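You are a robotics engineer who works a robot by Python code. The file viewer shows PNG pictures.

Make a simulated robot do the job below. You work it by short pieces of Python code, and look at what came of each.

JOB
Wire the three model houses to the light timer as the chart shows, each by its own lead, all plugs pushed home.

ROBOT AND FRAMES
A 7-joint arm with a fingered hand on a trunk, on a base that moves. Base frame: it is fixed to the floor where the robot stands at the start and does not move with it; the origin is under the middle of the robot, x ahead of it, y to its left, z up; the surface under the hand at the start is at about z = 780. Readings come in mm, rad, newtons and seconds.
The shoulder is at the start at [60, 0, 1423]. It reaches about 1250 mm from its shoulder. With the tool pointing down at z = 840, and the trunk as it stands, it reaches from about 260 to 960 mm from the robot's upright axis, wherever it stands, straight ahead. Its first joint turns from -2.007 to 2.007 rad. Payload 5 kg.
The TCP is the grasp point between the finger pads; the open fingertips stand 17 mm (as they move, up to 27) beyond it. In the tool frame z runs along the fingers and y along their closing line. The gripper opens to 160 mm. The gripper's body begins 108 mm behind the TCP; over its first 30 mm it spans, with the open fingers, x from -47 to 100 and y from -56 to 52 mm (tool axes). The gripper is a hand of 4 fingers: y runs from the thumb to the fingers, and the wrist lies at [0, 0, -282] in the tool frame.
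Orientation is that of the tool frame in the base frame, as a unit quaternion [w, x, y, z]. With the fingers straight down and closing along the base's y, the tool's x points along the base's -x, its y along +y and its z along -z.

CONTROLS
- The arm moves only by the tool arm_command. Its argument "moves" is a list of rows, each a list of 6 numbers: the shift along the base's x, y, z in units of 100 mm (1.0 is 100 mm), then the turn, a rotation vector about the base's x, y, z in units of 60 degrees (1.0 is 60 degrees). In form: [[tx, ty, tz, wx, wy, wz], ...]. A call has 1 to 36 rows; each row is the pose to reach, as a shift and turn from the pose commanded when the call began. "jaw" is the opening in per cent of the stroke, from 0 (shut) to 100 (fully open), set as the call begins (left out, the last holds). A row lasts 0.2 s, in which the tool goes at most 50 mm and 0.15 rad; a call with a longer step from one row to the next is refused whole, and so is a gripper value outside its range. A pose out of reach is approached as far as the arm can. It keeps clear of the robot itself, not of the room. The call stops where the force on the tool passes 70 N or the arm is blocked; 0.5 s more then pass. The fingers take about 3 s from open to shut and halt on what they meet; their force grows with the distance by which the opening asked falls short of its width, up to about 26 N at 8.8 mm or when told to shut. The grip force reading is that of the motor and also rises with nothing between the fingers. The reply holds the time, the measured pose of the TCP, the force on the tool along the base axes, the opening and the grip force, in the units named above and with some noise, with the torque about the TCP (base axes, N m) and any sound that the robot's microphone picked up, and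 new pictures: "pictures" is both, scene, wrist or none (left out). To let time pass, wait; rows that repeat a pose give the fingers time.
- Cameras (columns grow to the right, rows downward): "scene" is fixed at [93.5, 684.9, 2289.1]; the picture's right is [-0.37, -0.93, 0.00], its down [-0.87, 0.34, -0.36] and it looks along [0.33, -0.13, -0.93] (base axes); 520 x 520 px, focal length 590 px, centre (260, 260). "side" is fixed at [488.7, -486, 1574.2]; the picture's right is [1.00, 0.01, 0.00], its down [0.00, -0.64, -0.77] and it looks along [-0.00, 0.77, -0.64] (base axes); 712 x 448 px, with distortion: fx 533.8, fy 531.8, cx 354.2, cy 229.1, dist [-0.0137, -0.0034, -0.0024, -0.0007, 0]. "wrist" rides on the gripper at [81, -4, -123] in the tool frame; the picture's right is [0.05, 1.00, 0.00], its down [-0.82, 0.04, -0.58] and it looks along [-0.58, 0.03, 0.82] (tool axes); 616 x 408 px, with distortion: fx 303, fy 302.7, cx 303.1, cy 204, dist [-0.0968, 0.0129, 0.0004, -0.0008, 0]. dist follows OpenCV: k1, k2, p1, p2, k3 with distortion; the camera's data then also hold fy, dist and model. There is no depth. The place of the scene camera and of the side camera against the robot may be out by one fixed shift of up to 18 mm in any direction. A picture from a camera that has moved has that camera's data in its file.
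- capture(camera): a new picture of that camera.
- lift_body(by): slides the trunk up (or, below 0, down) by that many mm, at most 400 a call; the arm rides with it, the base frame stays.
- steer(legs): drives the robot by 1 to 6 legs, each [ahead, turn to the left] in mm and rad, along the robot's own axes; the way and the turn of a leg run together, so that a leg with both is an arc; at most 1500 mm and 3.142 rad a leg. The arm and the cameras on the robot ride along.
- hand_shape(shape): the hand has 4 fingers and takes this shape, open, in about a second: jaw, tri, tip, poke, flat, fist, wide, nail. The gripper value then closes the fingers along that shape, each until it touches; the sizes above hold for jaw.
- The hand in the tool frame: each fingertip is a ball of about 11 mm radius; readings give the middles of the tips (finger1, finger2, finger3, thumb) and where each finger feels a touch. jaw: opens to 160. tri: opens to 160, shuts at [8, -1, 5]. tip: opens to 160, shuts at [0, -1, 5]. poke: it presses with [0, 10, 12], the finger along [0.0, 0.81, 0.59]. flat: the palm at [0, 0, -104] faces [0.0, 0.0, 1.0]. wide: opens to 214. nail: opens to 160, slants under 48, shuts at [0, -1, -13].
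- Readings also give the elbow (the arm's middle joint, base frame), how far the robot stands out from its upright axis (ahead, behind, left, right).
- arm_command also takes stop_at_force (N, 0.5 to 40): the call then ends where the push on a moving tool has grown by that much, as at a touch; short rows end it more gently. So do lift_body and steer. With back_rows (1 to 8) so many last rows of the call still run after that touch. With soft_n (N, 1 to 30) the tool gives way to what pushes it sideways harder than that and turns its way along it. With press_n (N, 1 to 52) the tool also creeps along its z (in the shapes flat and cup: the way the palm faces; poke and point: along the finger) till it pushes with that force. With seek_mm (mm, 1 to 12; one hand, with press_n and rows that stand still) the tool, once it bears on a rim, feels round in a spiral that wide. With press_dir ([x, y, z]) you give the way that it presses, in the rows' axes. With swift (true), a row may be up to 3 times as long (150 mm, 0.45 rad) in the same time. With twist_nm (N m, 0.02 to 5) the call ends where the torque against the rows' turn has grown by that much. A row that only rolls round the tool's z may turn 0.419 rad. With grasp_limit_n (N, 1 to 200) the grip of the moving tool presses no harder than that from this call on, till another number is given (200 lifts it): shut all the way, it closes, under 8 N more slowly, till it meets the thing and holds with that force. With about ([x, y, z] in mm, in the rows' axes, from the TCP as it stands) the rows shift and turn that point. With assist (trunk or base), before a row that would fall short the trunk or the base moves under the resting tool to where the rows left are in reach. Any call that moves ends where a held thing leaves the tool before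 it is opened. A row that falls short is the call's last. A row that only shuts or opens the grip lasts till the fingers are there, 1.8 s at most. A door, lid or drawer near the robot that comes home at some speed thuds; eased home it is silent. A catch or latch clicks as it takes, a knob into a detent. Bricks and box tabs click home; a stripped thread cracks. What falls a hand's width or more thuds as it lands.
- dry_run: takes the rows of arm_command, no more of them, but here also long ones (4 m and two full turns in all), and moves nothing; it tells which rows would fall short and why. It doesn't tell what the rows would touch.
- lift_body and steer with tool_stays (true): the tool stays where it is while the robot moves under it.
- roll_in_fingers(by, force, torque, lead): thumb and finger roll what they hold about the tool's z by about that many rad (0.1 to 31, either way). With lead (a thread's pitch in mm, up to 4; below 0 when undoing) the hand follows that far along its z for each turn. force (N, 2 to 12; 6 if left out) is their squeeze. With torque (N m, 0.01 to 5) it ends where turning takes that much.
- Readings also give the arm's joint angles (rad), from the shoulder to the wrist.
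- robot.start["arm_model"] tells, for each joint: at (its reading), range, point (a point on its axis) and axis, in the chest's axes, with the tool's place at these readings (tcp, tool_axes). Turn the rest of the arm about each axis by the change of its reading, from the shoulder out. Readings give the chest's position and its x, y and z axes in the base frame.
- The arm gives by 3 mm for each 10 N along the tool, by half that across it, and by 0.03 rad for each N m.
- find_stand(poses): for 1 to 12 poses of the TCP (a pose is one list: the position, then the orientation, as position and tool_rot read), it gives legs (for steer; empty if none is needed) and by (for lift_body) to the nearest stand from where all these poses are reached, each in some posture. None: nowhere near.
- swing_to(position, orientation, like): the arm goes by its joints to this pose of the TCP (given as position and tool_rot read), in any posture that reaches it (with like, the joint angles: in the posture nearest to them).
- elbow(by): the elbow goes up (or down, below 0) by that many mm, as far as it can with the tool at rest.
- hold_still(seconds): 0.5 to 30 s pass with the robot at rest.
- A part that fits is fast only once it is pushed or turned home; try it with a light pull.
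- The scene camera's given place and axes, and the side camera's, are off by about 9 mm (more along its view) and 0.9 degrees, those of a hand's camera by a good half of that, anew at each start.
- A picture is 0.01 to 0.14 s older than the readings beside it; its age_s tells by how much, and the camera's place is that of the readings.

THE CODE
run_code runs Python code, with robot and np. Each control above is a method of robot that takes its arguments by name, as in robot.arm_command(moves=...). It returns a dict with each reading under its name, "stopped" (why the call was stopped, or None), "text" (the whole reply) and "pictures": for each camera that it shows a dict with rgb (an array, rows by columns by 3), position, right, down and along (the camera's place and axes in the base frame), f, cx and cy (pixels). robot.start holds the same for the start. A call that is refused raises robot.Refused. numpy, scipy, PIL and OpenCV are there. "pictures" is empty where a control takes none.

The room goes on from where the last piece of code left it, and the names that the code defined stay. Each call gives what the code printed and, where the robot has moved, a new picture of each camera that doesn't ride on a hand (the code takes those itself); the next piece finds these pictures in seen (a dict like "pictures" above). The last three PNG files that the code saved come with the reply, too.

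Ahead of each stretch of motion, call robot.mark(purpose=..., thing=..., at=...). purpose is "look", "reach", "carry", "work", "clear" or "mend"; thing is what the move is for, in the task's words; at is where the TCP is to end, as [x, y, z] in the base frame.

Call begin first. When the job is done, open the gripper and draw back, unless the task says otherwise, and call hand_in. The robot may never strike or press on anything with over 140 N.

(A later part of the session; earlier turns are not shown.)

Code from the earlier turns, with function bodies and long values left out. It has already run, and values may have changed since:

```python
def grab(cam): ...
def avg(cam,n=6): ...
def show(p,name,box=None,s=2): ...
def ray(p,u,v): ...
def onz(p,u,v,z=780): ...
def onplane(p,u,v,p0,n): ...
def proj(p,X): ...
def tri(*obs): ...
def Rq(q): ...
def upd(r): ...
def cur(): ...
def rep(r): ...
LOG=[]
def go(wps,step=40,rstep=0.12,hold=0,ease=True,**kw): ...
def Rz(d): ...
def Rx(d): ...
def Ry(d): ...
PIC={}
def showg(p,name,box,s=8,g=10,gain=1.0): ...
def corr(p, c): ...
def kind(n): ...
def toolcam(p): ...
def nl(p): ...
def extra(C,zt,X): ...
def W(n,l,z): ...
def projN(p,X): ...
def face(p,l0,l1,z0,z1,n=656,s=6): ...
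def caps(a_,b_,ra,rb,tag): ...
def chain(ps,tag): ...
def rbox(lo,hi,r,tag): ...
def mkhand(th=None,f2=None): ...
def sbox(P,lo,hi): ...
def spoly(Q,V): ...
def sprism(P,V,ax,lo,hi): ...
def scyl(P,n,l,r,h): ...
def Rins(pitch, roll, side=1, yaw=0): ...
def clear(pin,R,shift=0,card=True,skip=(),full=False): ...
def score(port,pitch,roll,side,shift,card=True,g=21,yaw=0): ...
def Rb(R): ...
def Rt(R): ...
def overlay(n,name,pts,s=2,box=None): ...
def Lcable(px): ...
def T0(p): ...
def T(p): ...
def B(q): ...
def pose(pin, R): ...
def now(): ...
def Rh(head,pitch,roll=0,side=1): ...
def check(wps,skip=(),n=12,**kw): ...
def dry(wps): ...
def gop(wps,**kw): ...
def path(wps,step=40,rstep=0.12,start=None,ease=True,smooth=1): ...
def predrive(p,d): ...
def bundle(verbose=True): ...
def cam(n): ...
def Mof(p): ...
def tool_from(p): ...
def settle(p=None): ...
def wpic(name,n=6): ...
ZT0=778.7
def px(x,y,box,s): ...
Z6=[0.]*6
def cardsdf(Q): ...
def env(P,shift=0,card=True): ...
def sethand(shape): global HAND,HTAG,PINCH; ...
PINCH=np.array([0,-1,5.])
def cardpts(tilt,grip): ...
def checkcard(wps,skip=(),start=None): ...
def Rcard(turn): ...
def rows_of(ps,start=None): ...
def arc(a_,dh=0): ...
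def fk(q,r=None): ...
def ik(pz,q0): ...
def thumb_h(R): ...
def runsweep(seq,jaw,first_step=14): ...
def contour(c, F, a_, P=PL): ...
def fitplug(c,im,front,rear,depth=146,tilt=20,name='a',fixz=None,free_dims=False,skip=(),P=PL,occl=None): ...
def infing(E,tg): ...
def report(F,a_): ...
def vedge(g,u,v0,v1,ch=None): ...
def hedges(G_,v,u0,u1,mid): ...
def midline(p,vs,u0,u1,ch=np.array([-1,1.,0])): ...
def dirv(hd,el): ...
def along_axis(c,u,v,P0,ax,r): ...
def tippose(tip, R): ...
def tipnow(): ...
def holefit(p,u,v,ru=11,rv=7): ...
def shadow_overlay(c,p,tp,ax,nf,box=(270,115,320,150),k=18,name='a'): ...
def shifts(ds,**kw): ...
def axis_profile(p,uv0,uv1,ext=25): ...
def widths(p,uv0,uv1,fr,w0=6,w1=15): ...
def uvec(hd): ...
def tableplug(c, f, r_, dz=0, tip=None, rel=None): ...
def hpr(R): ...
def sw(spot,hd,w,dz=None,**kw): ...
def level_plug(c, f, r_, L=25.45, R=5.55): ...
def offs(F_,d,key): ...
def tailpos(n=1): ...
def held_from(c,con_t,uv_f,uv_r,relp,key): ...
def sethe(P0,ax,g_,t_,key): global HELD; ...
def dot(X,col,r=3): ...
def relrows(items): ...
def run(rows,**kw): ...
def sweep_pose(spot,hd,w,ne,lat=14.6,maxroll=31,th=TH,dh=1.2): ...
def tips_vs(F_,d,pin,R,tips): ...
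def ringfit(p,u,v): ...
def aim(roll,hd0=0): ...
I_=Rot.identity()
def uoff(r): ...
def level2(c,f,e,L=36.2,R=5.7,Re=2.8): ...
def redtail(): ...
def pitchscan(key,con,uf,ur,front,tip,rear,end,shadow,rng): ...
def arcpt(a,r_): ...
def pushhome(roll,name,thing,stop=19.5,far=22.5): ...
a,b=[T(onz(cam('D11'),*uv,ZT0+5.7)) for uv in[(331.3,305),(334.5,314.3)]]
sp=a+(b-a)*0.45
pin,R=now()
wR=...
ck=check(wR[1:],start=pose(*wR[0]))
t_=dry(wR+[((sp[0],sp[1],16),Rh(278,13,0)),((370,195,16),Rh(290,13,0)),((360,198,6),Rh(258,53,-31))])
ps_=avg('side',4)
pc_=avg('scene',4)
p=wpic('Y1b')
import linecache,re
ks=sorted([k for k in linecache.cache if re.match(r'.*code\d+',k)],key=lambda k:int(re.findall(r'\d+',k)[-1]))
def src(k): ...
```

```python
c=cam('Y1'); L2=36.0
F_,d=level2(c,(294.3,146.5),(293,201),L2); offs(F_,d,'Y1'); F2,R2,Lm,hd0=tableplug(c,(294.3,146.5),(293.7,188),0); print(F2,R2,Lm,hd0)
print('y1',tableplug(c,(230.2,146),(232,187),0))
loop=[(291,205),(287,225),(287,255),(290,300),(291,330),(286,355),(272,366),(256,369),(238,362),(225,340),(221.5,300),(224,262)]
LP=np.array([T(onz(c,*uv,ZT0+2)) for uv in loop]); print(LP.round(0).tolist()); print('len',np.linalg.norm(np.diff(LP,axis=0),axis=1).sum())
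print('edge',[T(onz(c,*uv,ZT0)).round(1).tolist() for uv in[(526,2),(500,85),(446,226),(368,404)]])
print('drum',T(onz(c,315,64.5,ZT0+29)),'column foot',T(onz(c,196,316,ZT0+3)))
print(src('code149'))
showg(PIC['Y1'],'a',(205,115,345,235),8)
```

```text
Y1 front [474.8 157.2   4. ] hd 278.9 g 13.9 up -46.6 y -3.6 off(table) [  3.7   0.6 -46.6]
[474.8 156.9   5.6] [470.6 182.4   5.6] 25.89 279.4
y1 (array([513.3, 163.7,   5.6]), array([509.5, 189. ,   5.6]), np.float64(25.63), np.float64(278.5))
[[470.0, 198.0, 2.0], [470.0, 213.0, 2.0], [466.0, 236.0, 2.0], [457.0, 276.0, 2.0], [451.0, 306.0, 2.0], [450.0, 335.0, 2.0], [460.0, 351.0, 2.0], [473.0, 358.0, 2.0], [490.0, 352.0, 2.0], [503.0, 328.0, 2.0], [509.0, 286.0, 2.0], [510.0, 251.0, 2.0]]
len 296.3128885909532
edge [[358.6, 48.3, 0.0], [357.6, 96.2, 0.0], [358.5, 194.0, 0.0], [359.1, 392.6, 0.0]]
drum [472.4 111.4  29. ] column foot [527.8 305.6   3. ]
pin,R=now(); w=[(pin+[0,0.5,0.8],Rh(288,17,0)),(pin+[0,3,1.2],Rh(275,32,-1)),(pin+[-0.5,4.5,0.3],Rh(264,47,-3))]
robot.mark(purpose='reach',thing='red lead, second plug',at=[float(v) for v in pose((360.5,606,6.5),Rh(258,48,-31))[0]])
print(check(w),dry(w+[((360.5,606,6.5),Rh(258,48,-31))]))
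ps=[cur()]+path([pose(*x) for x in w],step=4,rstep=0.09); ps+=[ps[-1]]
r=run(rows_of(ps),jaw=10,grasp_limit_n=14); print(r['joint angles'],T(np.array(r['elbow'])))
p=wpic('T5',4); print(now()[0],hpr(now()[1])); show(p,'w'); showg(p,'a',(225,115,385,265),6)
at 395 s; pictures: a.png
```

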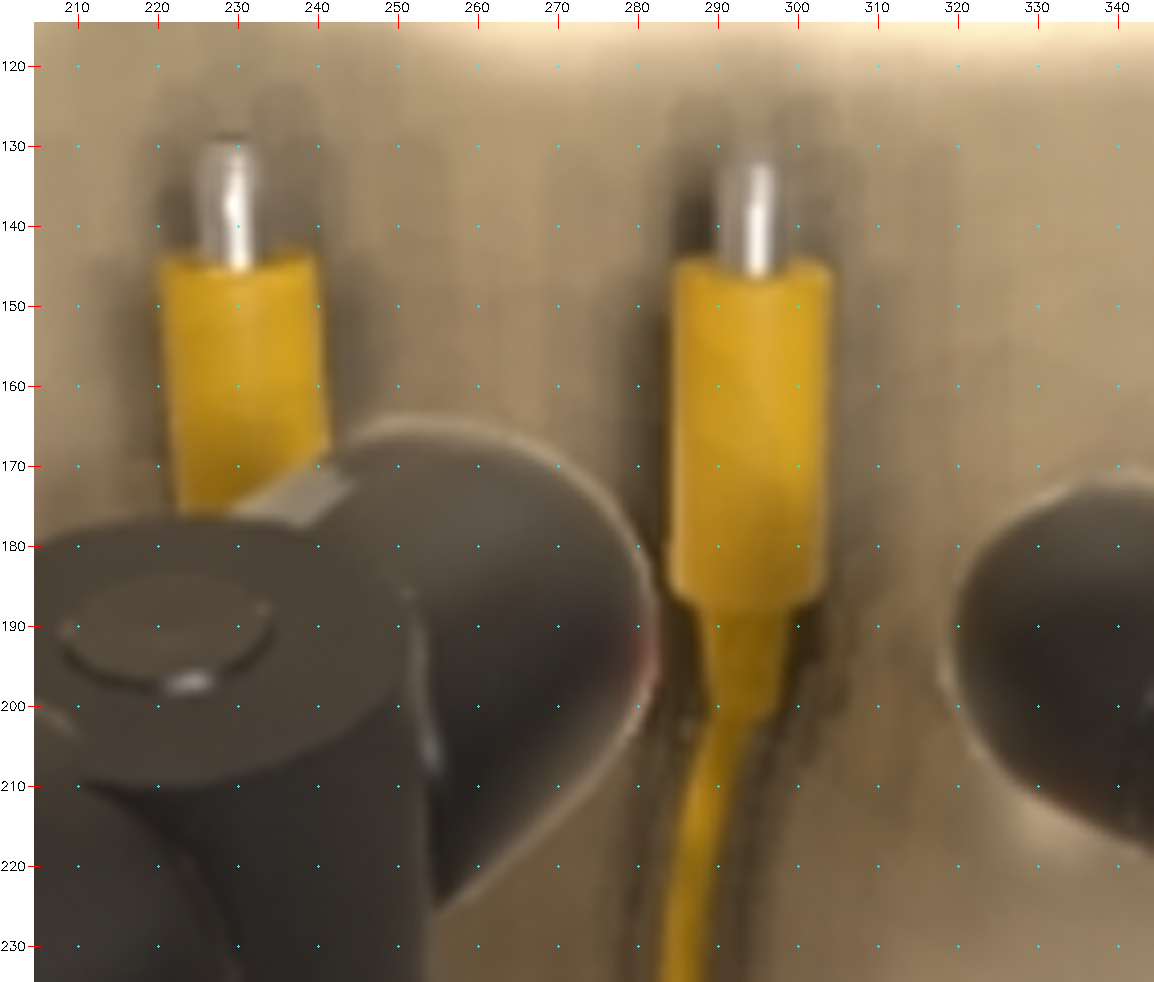

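```python
hd0=279.2; d=np.array([np.cos(np.radians(hd0)),np.sin(np.radians(hd0)),0]); sp=F2-14*d; HC=15.8
Rc0=Rh(hd0,13,0); print(sp,clear(np.r_[sp[:2],HC],Rc0,full=True)[:3])
ps=path([pose(np.r_[sp[:2],HC],Rc0)],step=7,rstep=0.04); ps+=[ps[-1]]
r=run(rows_of(ps),stop_at_force=5)
if not r['stopped']:
    r=run([Z6]*2,jaw=3.5,grasp_limit_n=1); print(r['fingertips'])
p=wpic('Y2',4); print(now()[0]); showg(p,'a',(205,105,385,265),6)
```

```text
[472.6 170.7   5.6] [(3.0, 'table', 'thumb'), (35.7, 'drum', 'f2'), (56.7, 'column', 'body')]
t 397.2 pos [449.2, 230.3, 799.2] F [-0.2, 0.6, 2.9] T [0.0, -0.06, 0.02] open 19.2 ff 0.1 stop stopped in row 7: the force on the tool changed by as much as was asked; the commanded pose now lies on the row's line, as far along as the tool got
  F(n,l,h) [-0.1  0.6  2.9] [None, None, None, [-7.6, -24.1, 19.1]] [30.8, 124.1, -12.9] {}
[473.  170.9  16. ]
at 397 s; pictures: scene, side, a.png
```

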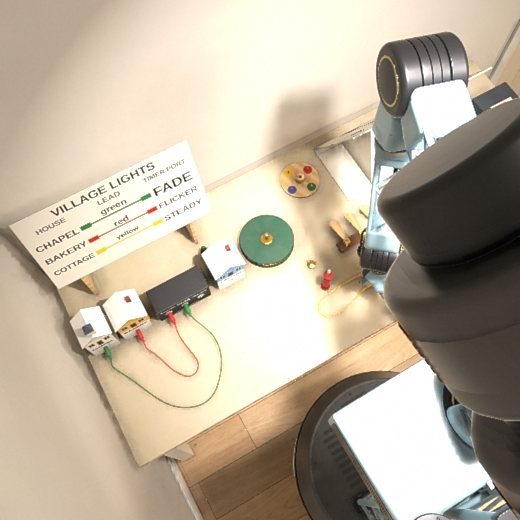

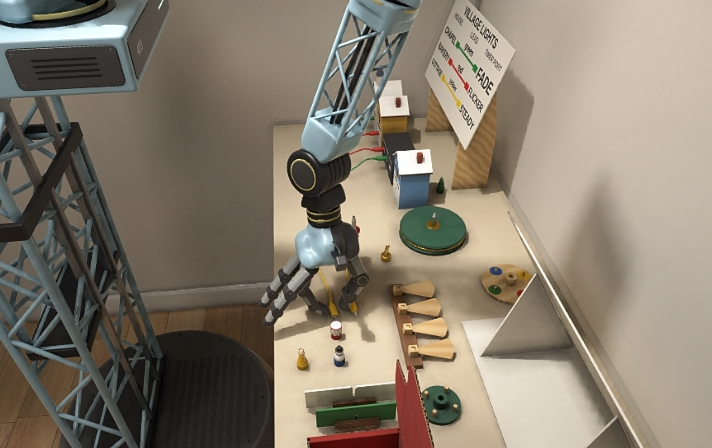

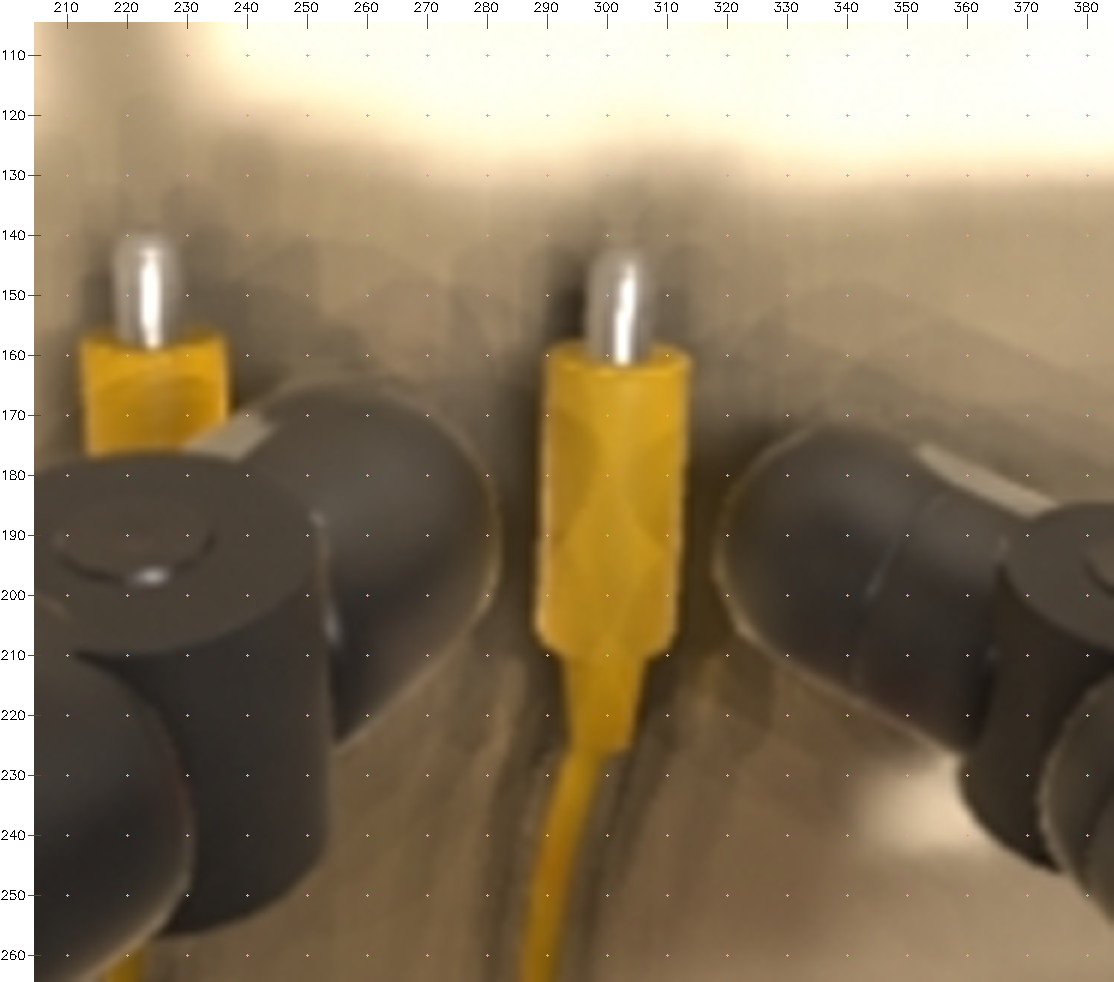

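```python
r=run(relrows([((0,0,1.2),I_)]*2),jaw=3.5,grasp_limit_n=1); print(r['fingertips'])
p=wpic('Y3',4); print(now()[0]); showg(p,'a',(205,105,385,265),6)
```

```text
t 398.1 pos [449.1, 230.4, 799.5] F [0.7, 0.0, 2.1] T [0.02, -0.04, 0.01] open 9.6 ff 1.1 stop None
  F(n,l,h) [ 0.7 -0.1  2.1] [None, None, None, [-7.7, -18.8, 19.0]] [30.2, 122.4, -13.5] {}
[[30.2, 122.4, -13.5], [-0.3, 14.7, 5.1], [-29.9, 122.9, -13.1], [0.5, -17.4, 4.3]]
[473.  171.   16.3]
at 398 s; pictures: scene, side, a.png
```

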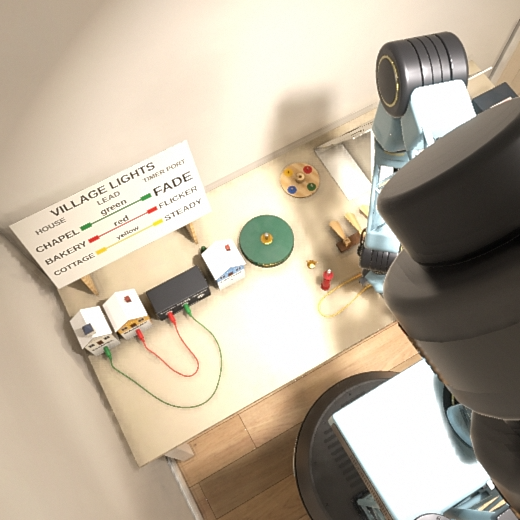

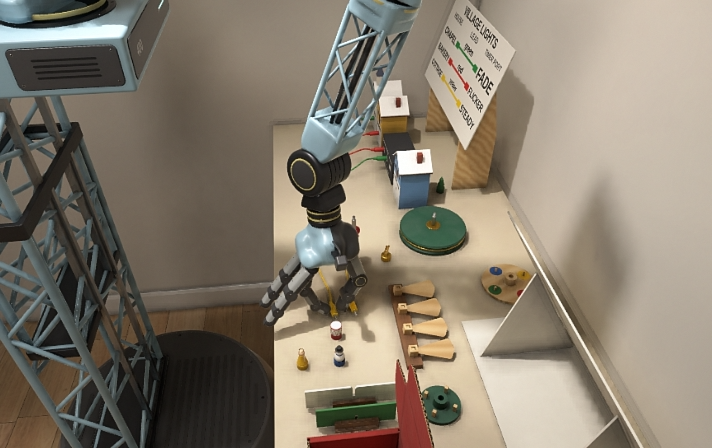

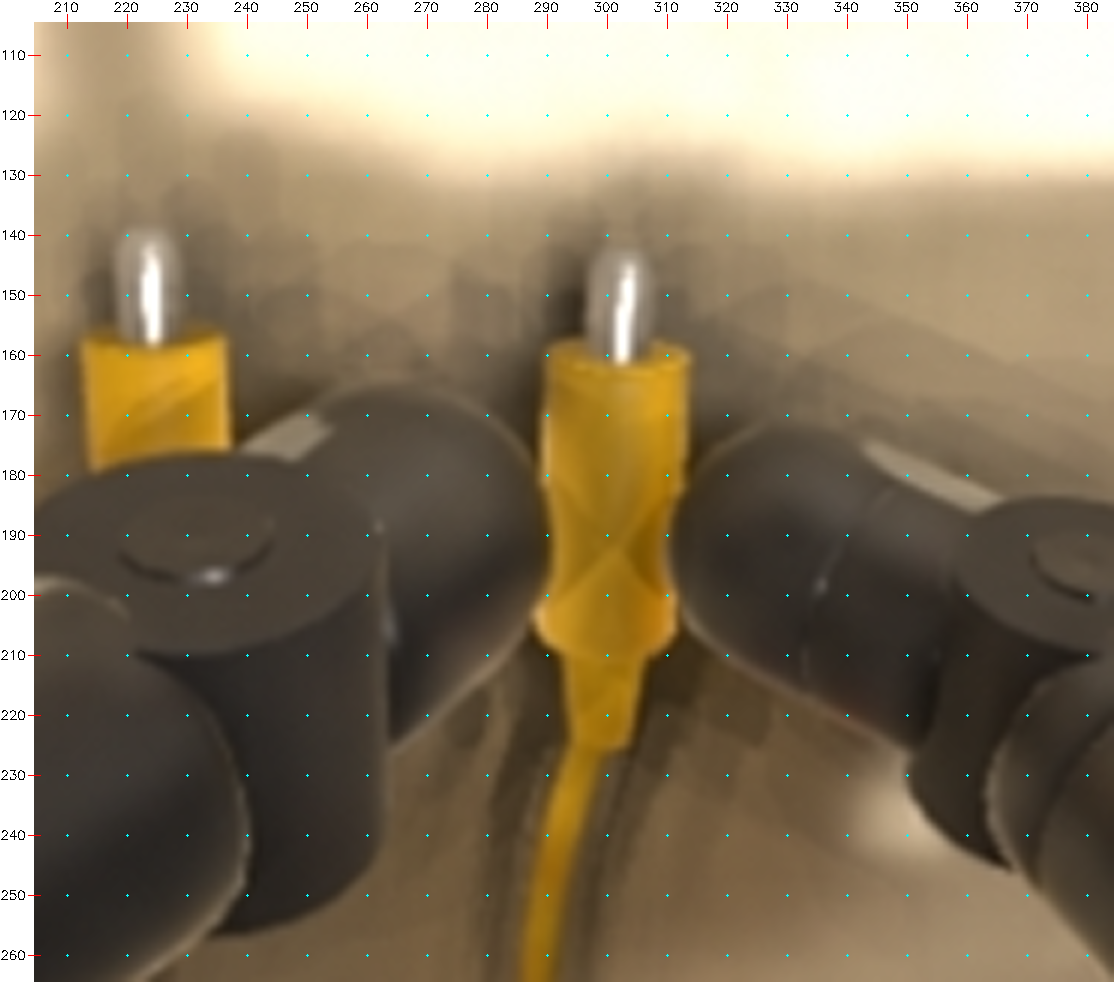

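```python
robot.mark(purpose='carry',thing='yellow lead, first plug, slide it to the table edge to get hold of it',at=[float(v) for v in pose((371,193,17),Rh(285,13,0))[0]])
pin,R=now(); A=np.array([452,345.]); r0=np.linalg.norm(pin[:2]-A); a0=np.degrees(np.arctan2(*(pin[:2]-A)[[1,0]]))%360; HC=pin[2]+1.1; print(r0,a0)
w=[(arcpt(a,r0-(a0-a)*0.1),Rh(hd0+(a0-a)*0.1,13,0)) for a in np.linspace(a0-1.5,a0-18,5)]; print([x[0] for x in w],check(w))
ps=path([pose(*x) for x in w],step=10,rstep=0.05); ps+=[ps[-1]]
r=run(rows_of(ps))
p=wpic('Y4',4); print(now()[0]); show(p,'w')
```

```text
175.27782023051816 276.8838744341965
[array([468.4, 170.6,  17.4]), array([455.8, 170.3,  17.4]), array([443.3, 170.9,  17.4]), array([430.8, 172.4,  17.4]), array([418.6, 174.8,  17.4])] ((4.6, 'table', 'thumb'), [419.0, 175.0, 17.0])
t 400.2 pos [393.8, 226.4, 800.1] F [1.2, -0.1, 0.5] T [0.04, 0.0, 0.0] open 6.9 ff 0.7 stop None
  F(n,l,h) [ 1.2 -0.3  0.5] None [30.3, 120.6, -10.2] {}
[419.7 173.5  16. ]
at 400 s; pictures: scene, side, w.png
```

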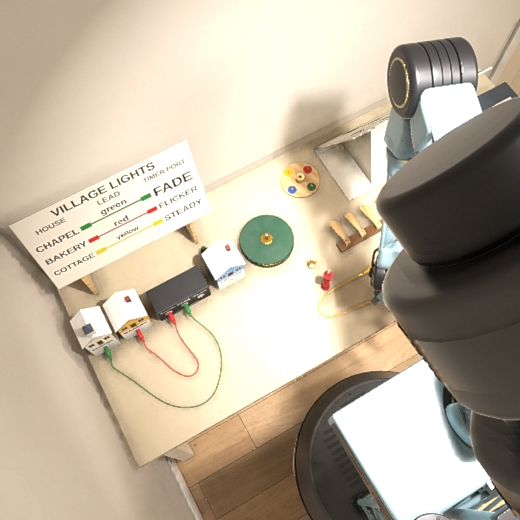

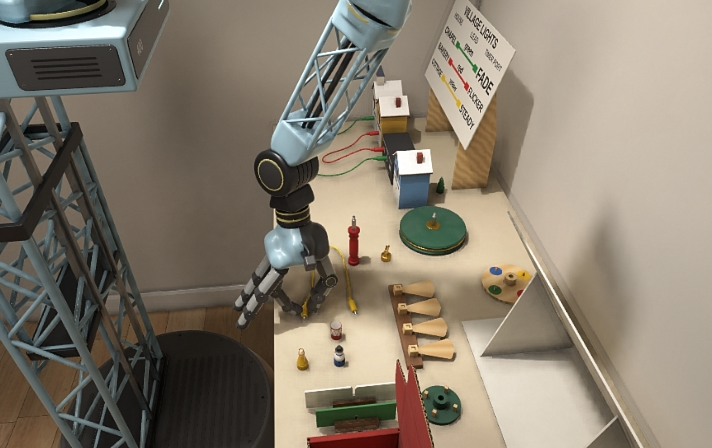

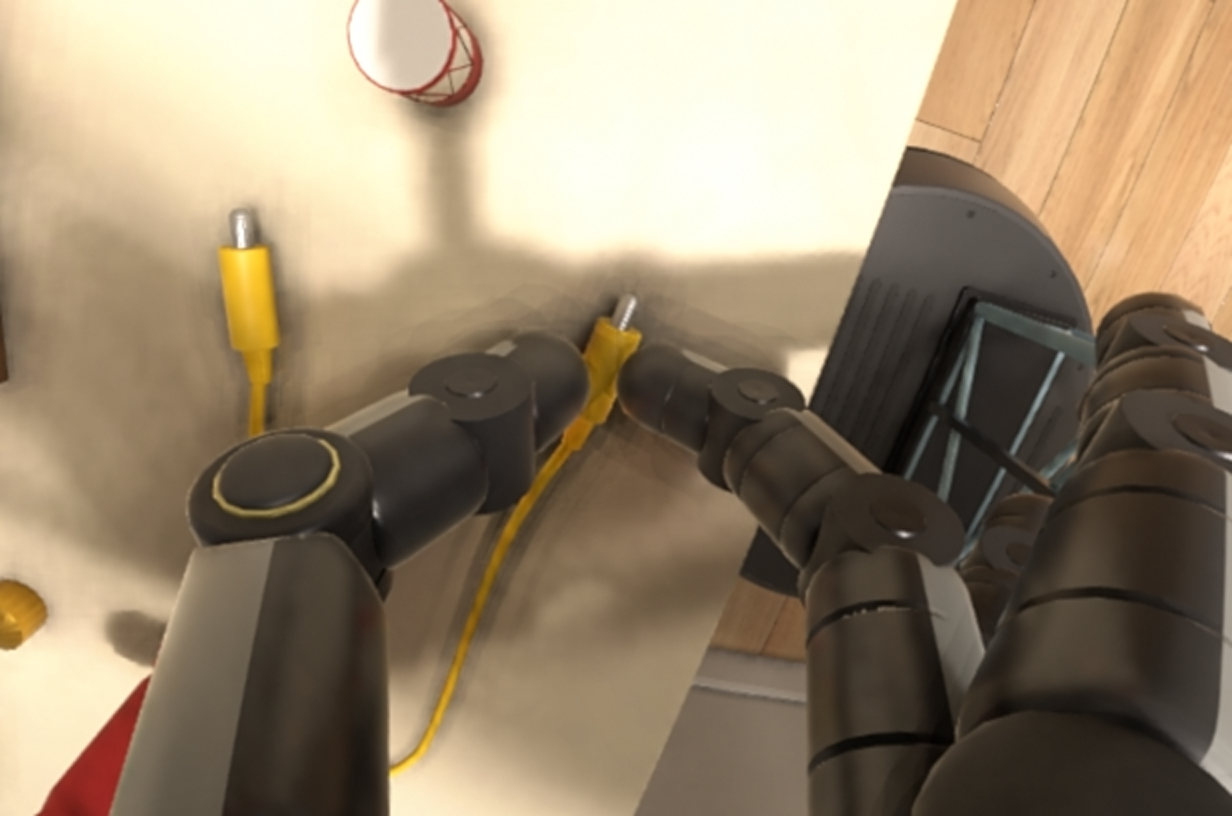

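```python
pin,R=now(); r1=np.linalg.norm(pin[:2]-A); a1=np.degrees(np.arctan2(*(pin[:2]-A)[[1,0]]))%360; aE=180+np.degrees(np.arccos((A[0]-370.5)/(r1-4))); print(r1,a1,aE); HC=pin[2]+0.7
w=[(arcpt(a1+(aE-a1)*s,r1-4*s),Rh(281+(287-281)*s,13,0)) for s in np.linspace(0.15,1,6)]; print([x[0] for x in w],check(w))
ps=path([pose(*x) for x in w],step=9,rstep=0.05); ps+=[ps[-1]]
r=run(rows_of(ps))
p=wpic('Y5',4); print(now()[0],hpr(now()[1])); show(p,'w'); showg(p,'a',(225,115,385,265),6)
```

```text
174.52363773698238 259.32634227393834 241.44907940577065
[array([411.8, 175.8,  16.7]), array([403.1, 178.8,  16.7]), array([394.6, 182.3,  16.7]), array([386.3, 186.2,  16.7]), array([378.3, 190.5,  16.7]), array([370.5, 195.2,  16.7])] ((3.9, 'table', 'thumb'), [370.0, 195.0, 17.0])
t 401.4 pos [382.6, 228.7, 802.3] F [-0.3, -0.3, 0.3] T [0.01, 0.02, 0.03] open 7.2 ff 0.0 stop stopped in row 4: the held thing left the tool; the commanded pose is now the measured one
  F(n,l,h) [-0.3 -0.3  0.3] None [30.9, 125.0, -16.1] {}
[407.9 176.4  16.9] [282.3  12.9   0. ]
at 401 s; pictures: scene, side, w.png, a.png
```

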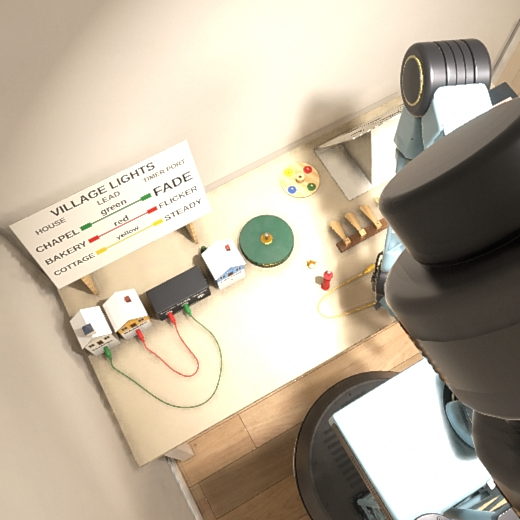

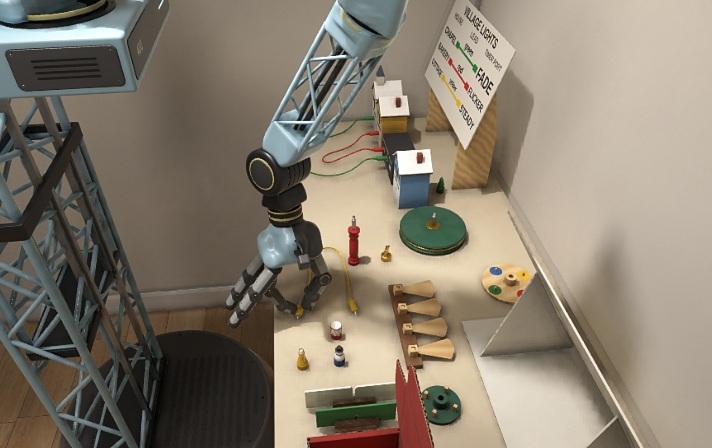

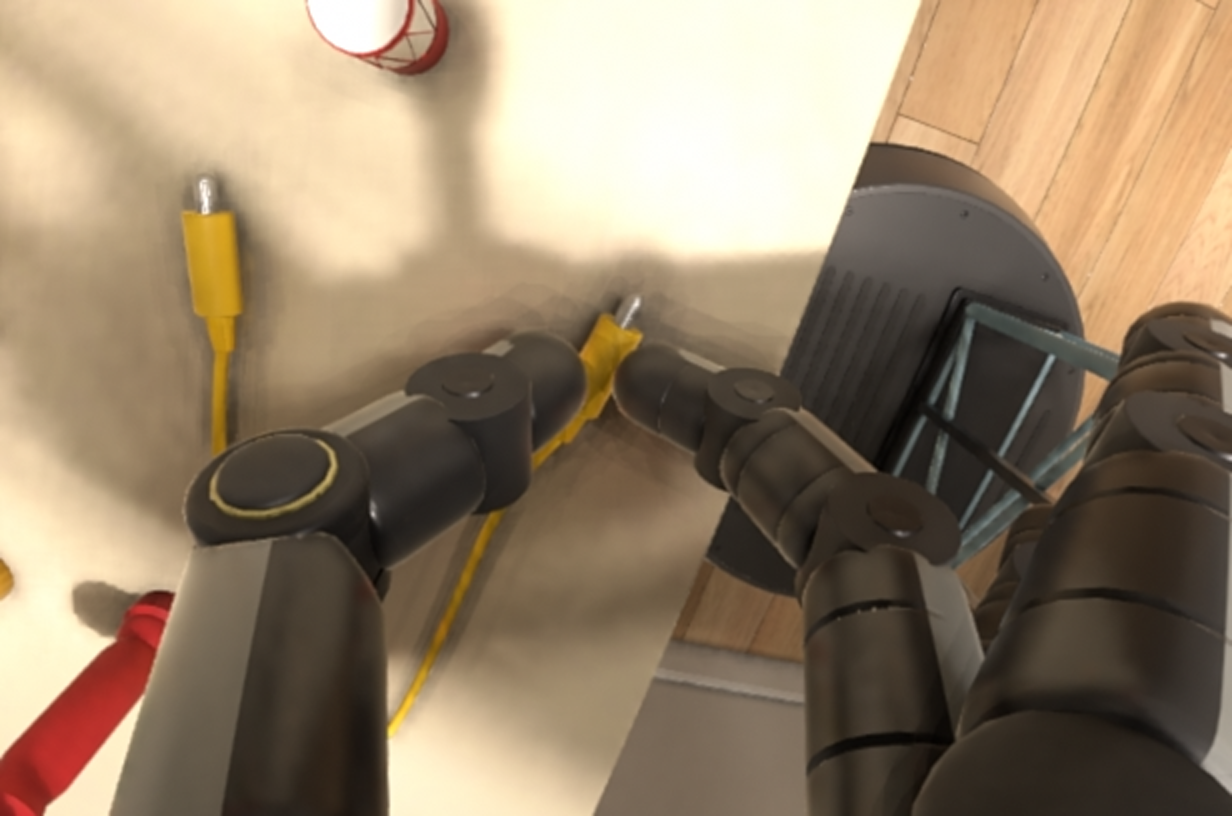

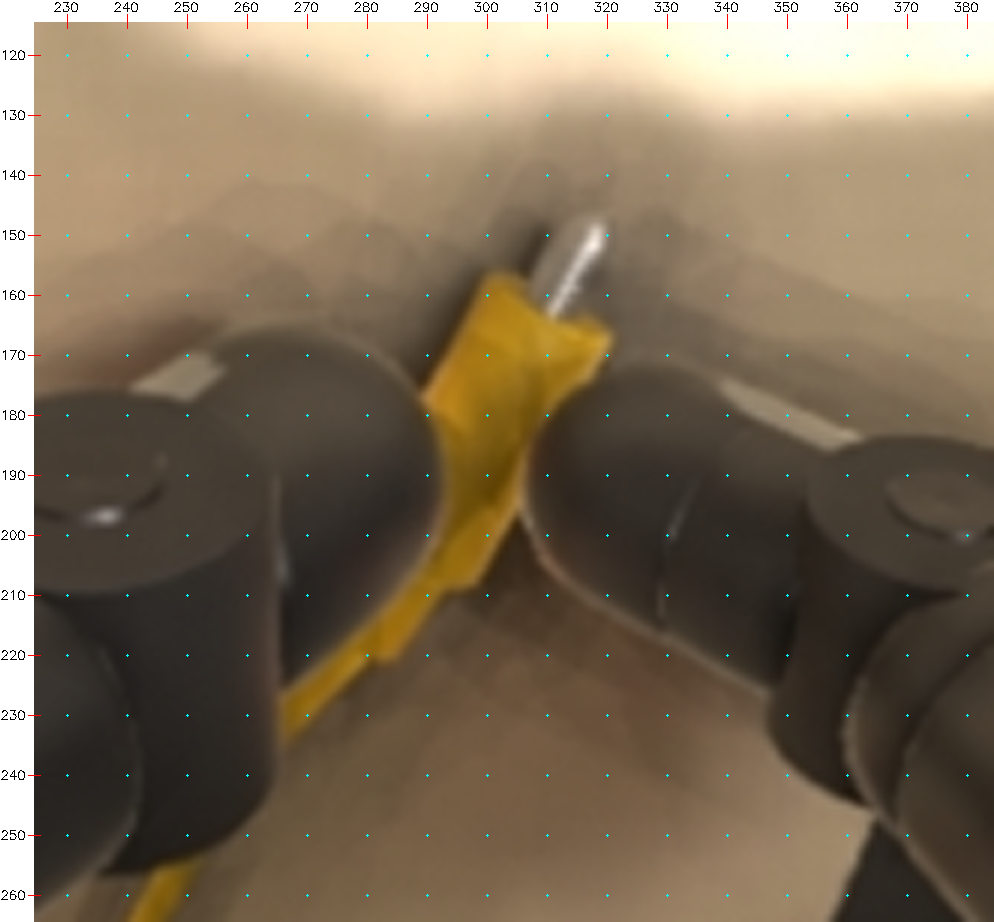

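```python
pin,R=now(); r1=np.linalg.norm(pin[:2]-A); a1=np.degrees(np.arctan2(*(pin[:2]-A)[[1,0]]))%360; aE=180+np.degrees(np.arccos((A[0]-370.5)/(r1+1))); print(r1,a1,aE); HC=pin[2]-0.9
w=[(arcpt(a1+(aE-a1)*s,r1+1*s),Rh(282.3+(286-282.3)*s,13,0)) for s in np.linspace(0.15,1,6)]; print([x[0] for x in w],check(w))
ps=path([pose(*x) for x in w],step=8,rstep=0.05); ps+=[ps[-1]]
r=run(rows_of(ps))
p=wpic('Y6',4); print(now()[0],hpr(now()[1])); show(p,'w'); showg(p,'a',(225,115,385,265),6)
```

```text
174.2840559363948 255.32673051020458 242.29239421191025
[array([402.1, 177.9,  16. ]), array([395.6, 179.8,  16. ]), array([389.2, 181.9,  16. ]), array([382.9, 184.3,  16. ]), array([376.6, 186.9,  16. ]), array([370.5, 189.8,  16. ])] ((3.2, 'table', 'thumb'), [371.0, 190.0, 16.0])
t 403.1 pos [344.4, 238.9, 802.1] F [0.0, -0.1, 0.8] T [-0.02, -0.02, 0.01] open 6.8 ff 0.1 stop None
  F(n,l,h) [-0.  -0.1  0.8] [None, None, None, [-4.7, -8.4, 11.8]] [30.9, 125.0, -16.1] {}
[370.3 190.9  18.5] [285.9  12.8   0. ]
at 403 s; pictures: scene, side, w.png, a.png
```

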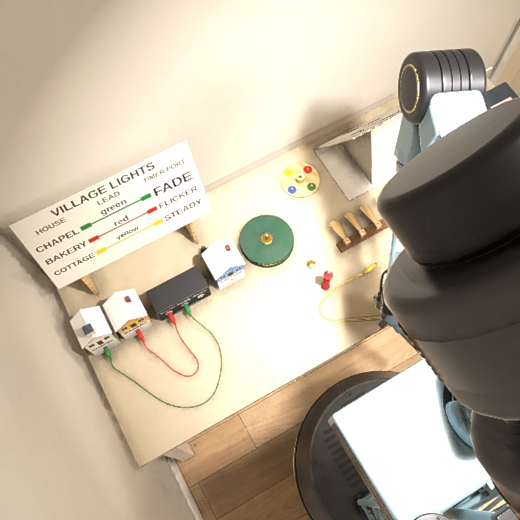

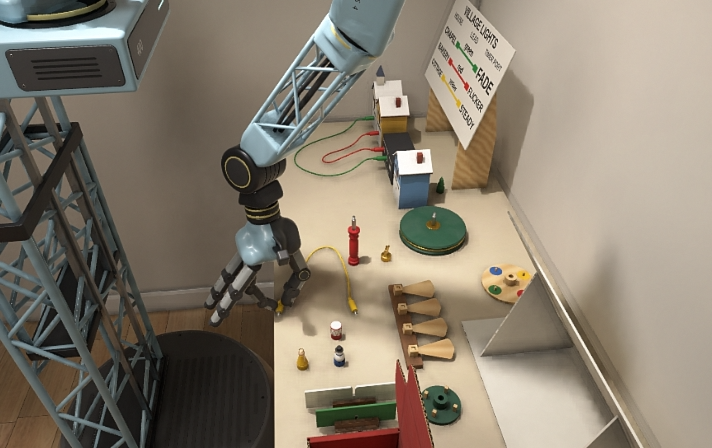

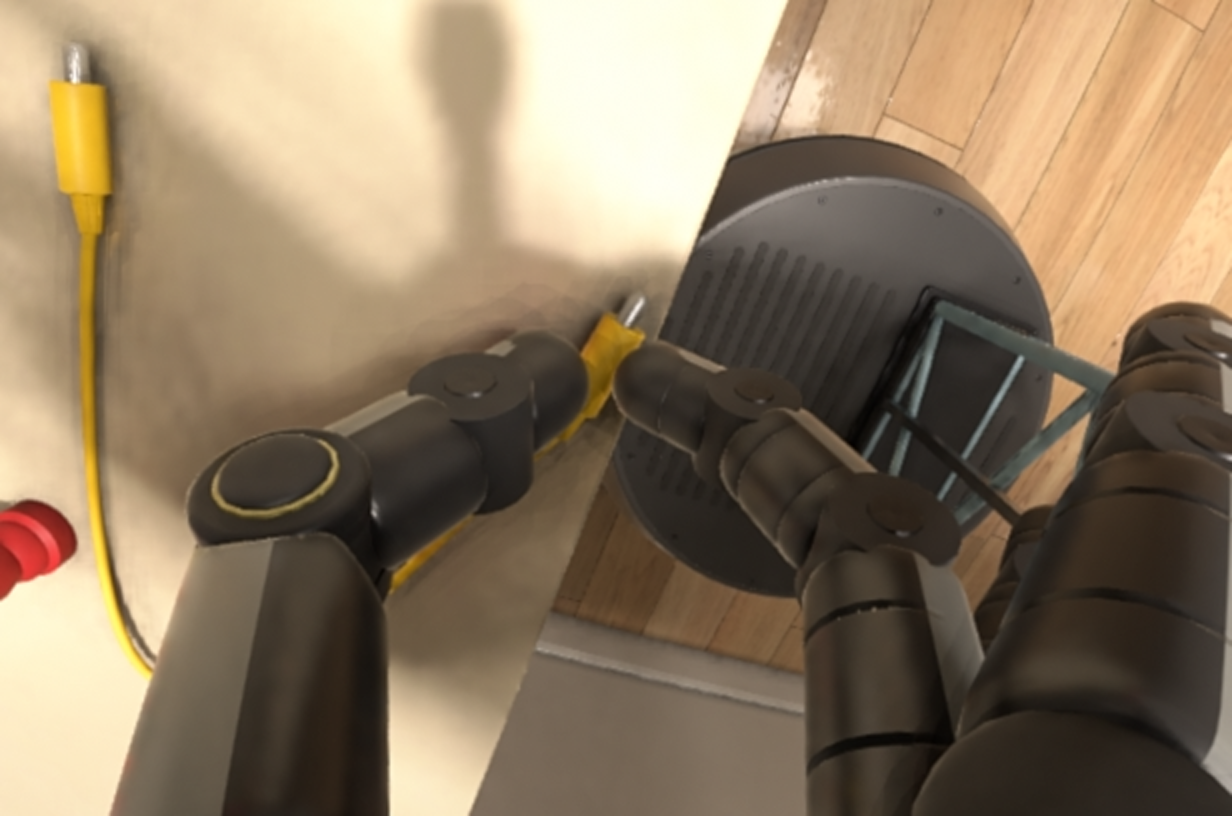

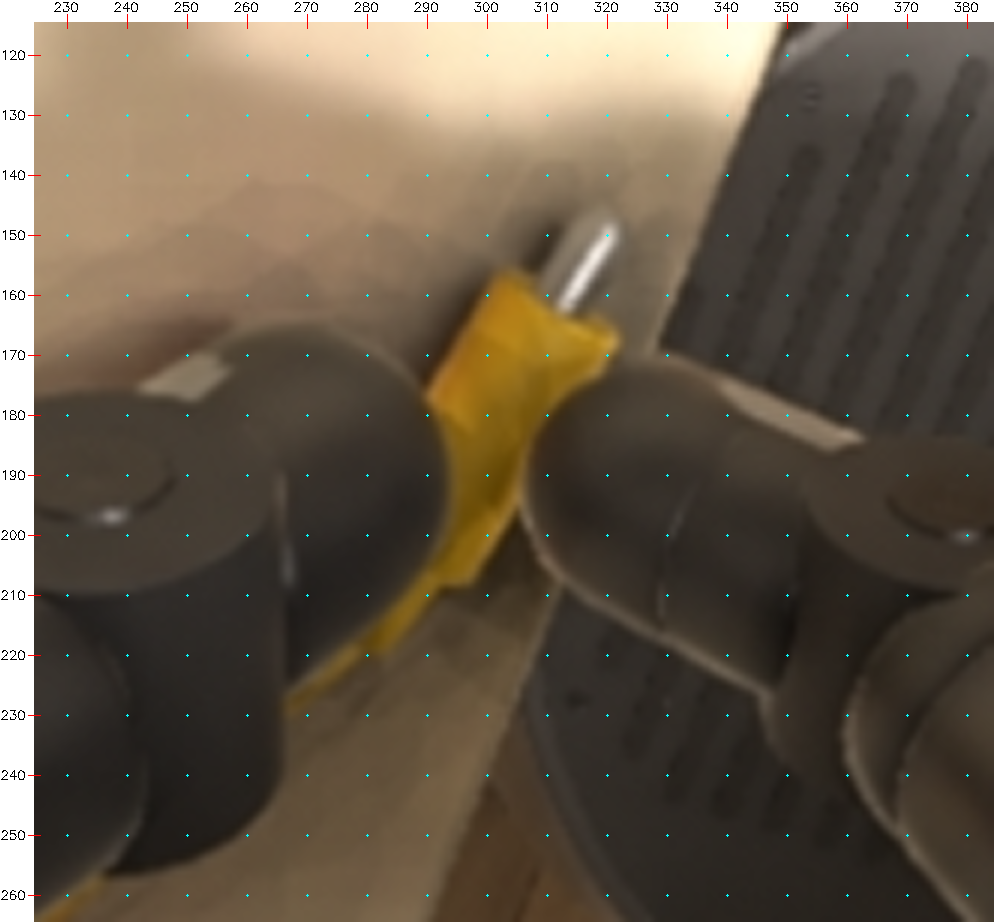

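```python
pin,R=now(); w=[(pin+[0,0.5,0.5],Rh(283,18,0)),(pin+[0.8,4,0.5],Rh(272,35,-1)),(pin+[1.2,7,-0.8],Rh(259,52,-3))]
robot.mark(purpose='reach',thing='yellow lead, first plug',at=[float(v) for v in pose((360,198,6.3),Rh(252,53,-31))[0]])
ck=check(w); t_=dry(w+[((360,198,6.3),Rh(252,53,-31))]); print(ck,t_)
if 'every row' in t_:
    ps=[cur()]+path([pose(*x) for x in w],step=4,rstep=0.09); ps+=[ps[-1]]
    r=run(rows_of(ps),jaw=10,grasp_limit_n=14); print(r['joint angles'],T(np.array(r['elbow'])))
    p=wpic('Y7',4); print(now()[0],hpr(now()[1])); show(p,'w'); showg(p,'a',(225,105,385,265),6)
```

```text
((5.6, 'table', 'thumb'), [372.0, 198.0, 18.0]) every row is in reach
fingertips at the last pose, as now bent (base frame): [[210.0, 264.0, 751.0], [323.0, 244.0, 777.0], [242.0, 295.0, 710.0], [347.0, 241.0, 793.0]]
t 406.5 pos [346.4, 247.8, 800.4] F [0.3, 0.0, 0.2] T [-0.01, 0.0, 0.01] open 16.8 ff 0.0 stop None
  F(n,l,h) [ 0.3 -0.   0.2] None [30.9, 125.0, -16.1] {}
[0.031, 1.58, 0.253, 2.087, -1.698, 1.164, -0.892] [598.2 311.3 599.4]
[371.9 198.2  17.6] [259.2  52.   -3.2]
at 407 s; pictures: scene, side, w.png, a.png
```

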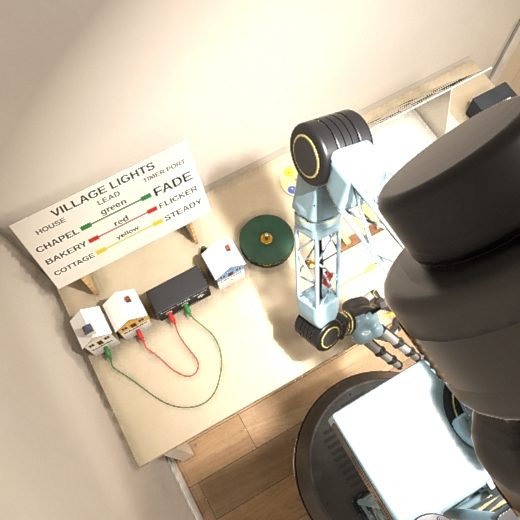

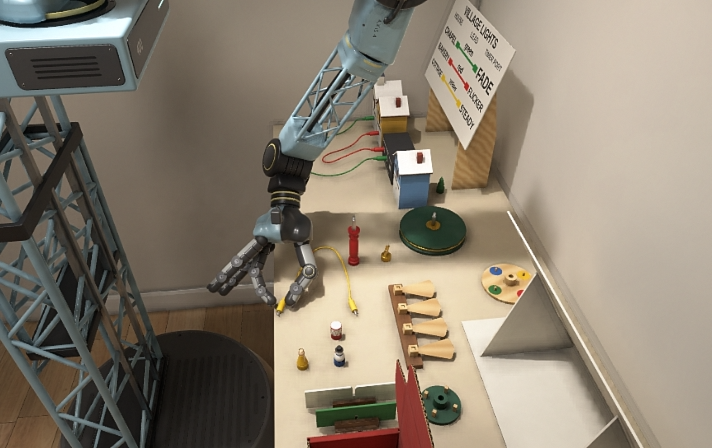

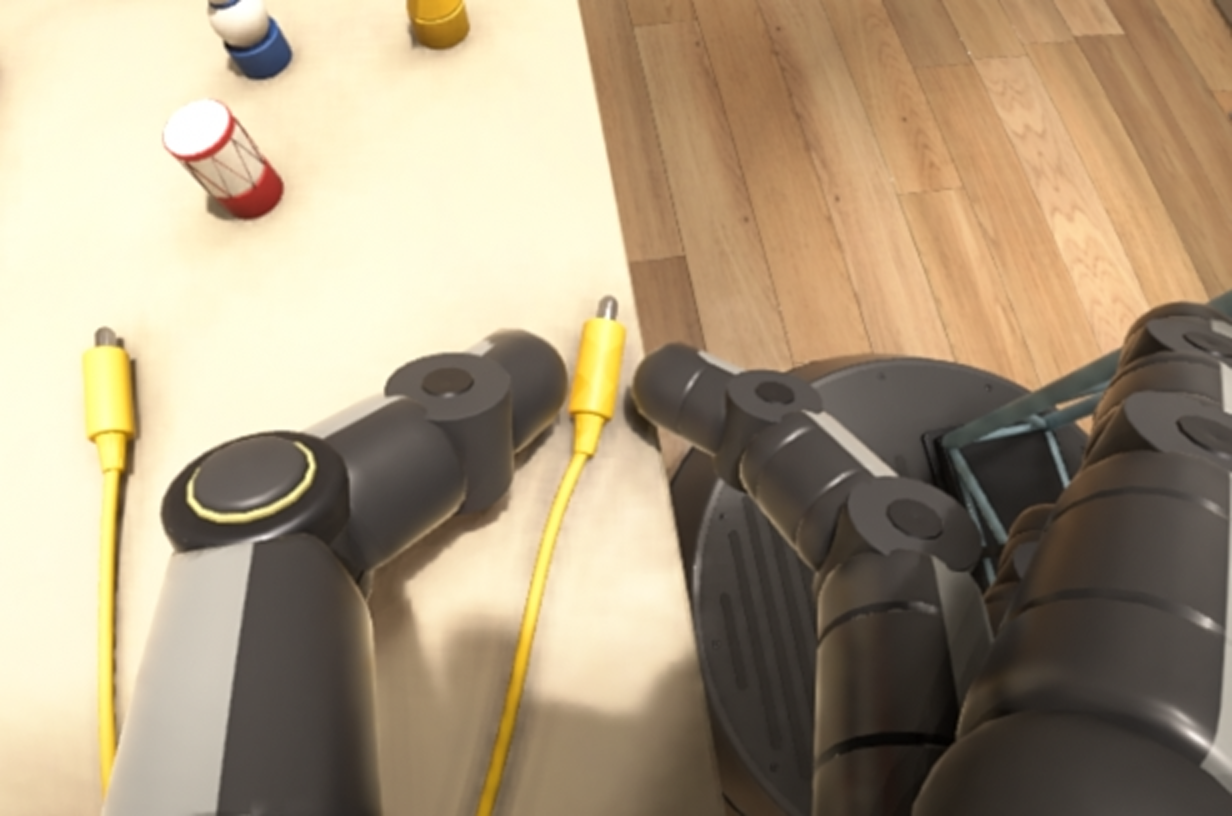

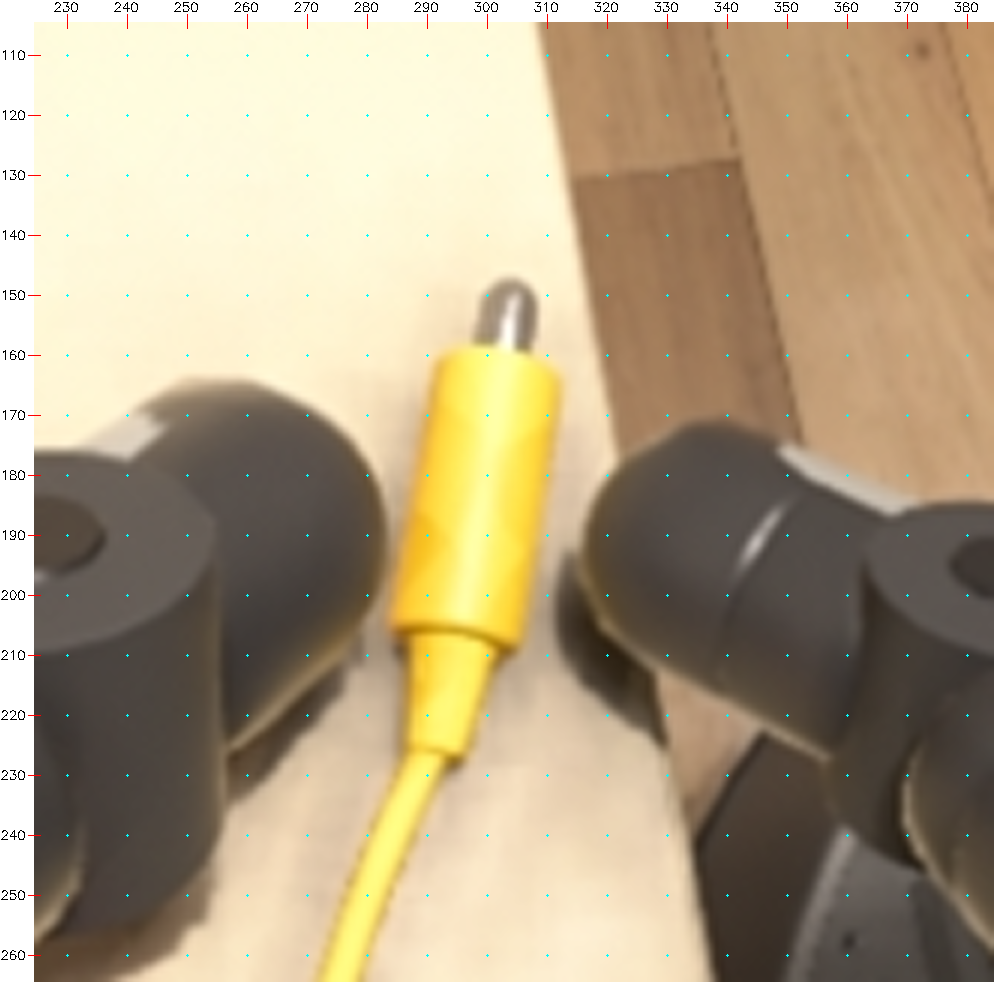

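```python
c=cam('Y7'); F_,d=level2(c,(302.6,158.7),(291.8,225.6),L2); offs(F_,d,'Y7'); F2,_,Lm,hd0=tableplug(c,(302.6,158.7),(295.6,205.6),0); print(F2,Lm,hd0)
ed=[T(onz(c,*uv,ZT0)) for uv in[(311.2,120),(321,170),(335,250)]]; print(ed); NE=ed[1][0]; DZ=0.3
sp0=F2-22*d; mv=np.array([np.cos(np.radians(155)),np.sin(np.radians(155)),0]); L=(sp0[0]-(NE+5.5))/-mv[0]; print(sp0,L)
seq=[sweep_pose(sp0+s*mv,hd,16,NE,lat=14.4,th=53,dh=1.6) for s,hd in zip(np.linspace(1,L,4),[256,253,250,248])]
for s in seq: print(s[0],s[2],clear(s[0],s[1]))
w=[(s[0]+[0,0,DZ],s[1]) for s in seq]; last=w[-1][0]; fin=np.array([NE+0.3,last[1]+(last[0]-NE-0.3)*0.5,6.0]); print(fin,clear(fin,Rh(247,53,-31),full=True)[:2])
print(np.round(LOG[-1]['joint angles'],2))
for k in ('R3','R4','T6','T7','T8'): print(k,T(PIC[k]['tcp']+PIC[k]['R'].apply(PINCH)),hpr(Rt(PIC[k]['R'])))
showg(PIC['T7'],'a',(225,105,385,265),5); showg(PIC['R3'],'b',(225,105,385,265),5)
```

```text
Y7 front [367.9 177.4   4.7] hd 252.9 g 21.1 up -13.1 y -1.5 off(table) [  2.1  -0.7 -13. ]
[367.9 177.8   5.6] 26.03 253.5
[array([357.9, 148.3,   0. ]), array([357.7, 181.1,   0. ]), array([358.2, 226.4,   0. ])]
[374.4 198.8   5.6] 12.31552433078853
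[368.1 199.6  12.3] 8.5 (1.5, 'table', 'f2')
[365.  201.4  10.8] 12.0 (1.5, 'table', 'thumb')
[362.2 203.    7.9] 18.5 (0.5, 'table', 'thumb')
[360.4 204.1   4.3] 29.5 (0.1, 'table', 'thumb')
[358.  205.3   6. ] [(2.2, 'table', 'thumb'), (94.3, 'column', 'mound')]
[ 0.   1.6  0.2  2.1 -1.7  1.2 -0.9]
R3 [360.1 193.8   4.2] [252.1  49.8 -30.8]
R4 [360.  194.9   6.9] [252.1  49.8 -30.8]
T6 [359.9 616.7   7.8] [249.2  47.8 -30.8]
T7 [358.8 616.3   6.7] [244.   48.2 -31.3]
T8 [358.8 616.5   6.5] [244.   48.2 -31.4]
at 407 s; pictures: a.png, b.png
```

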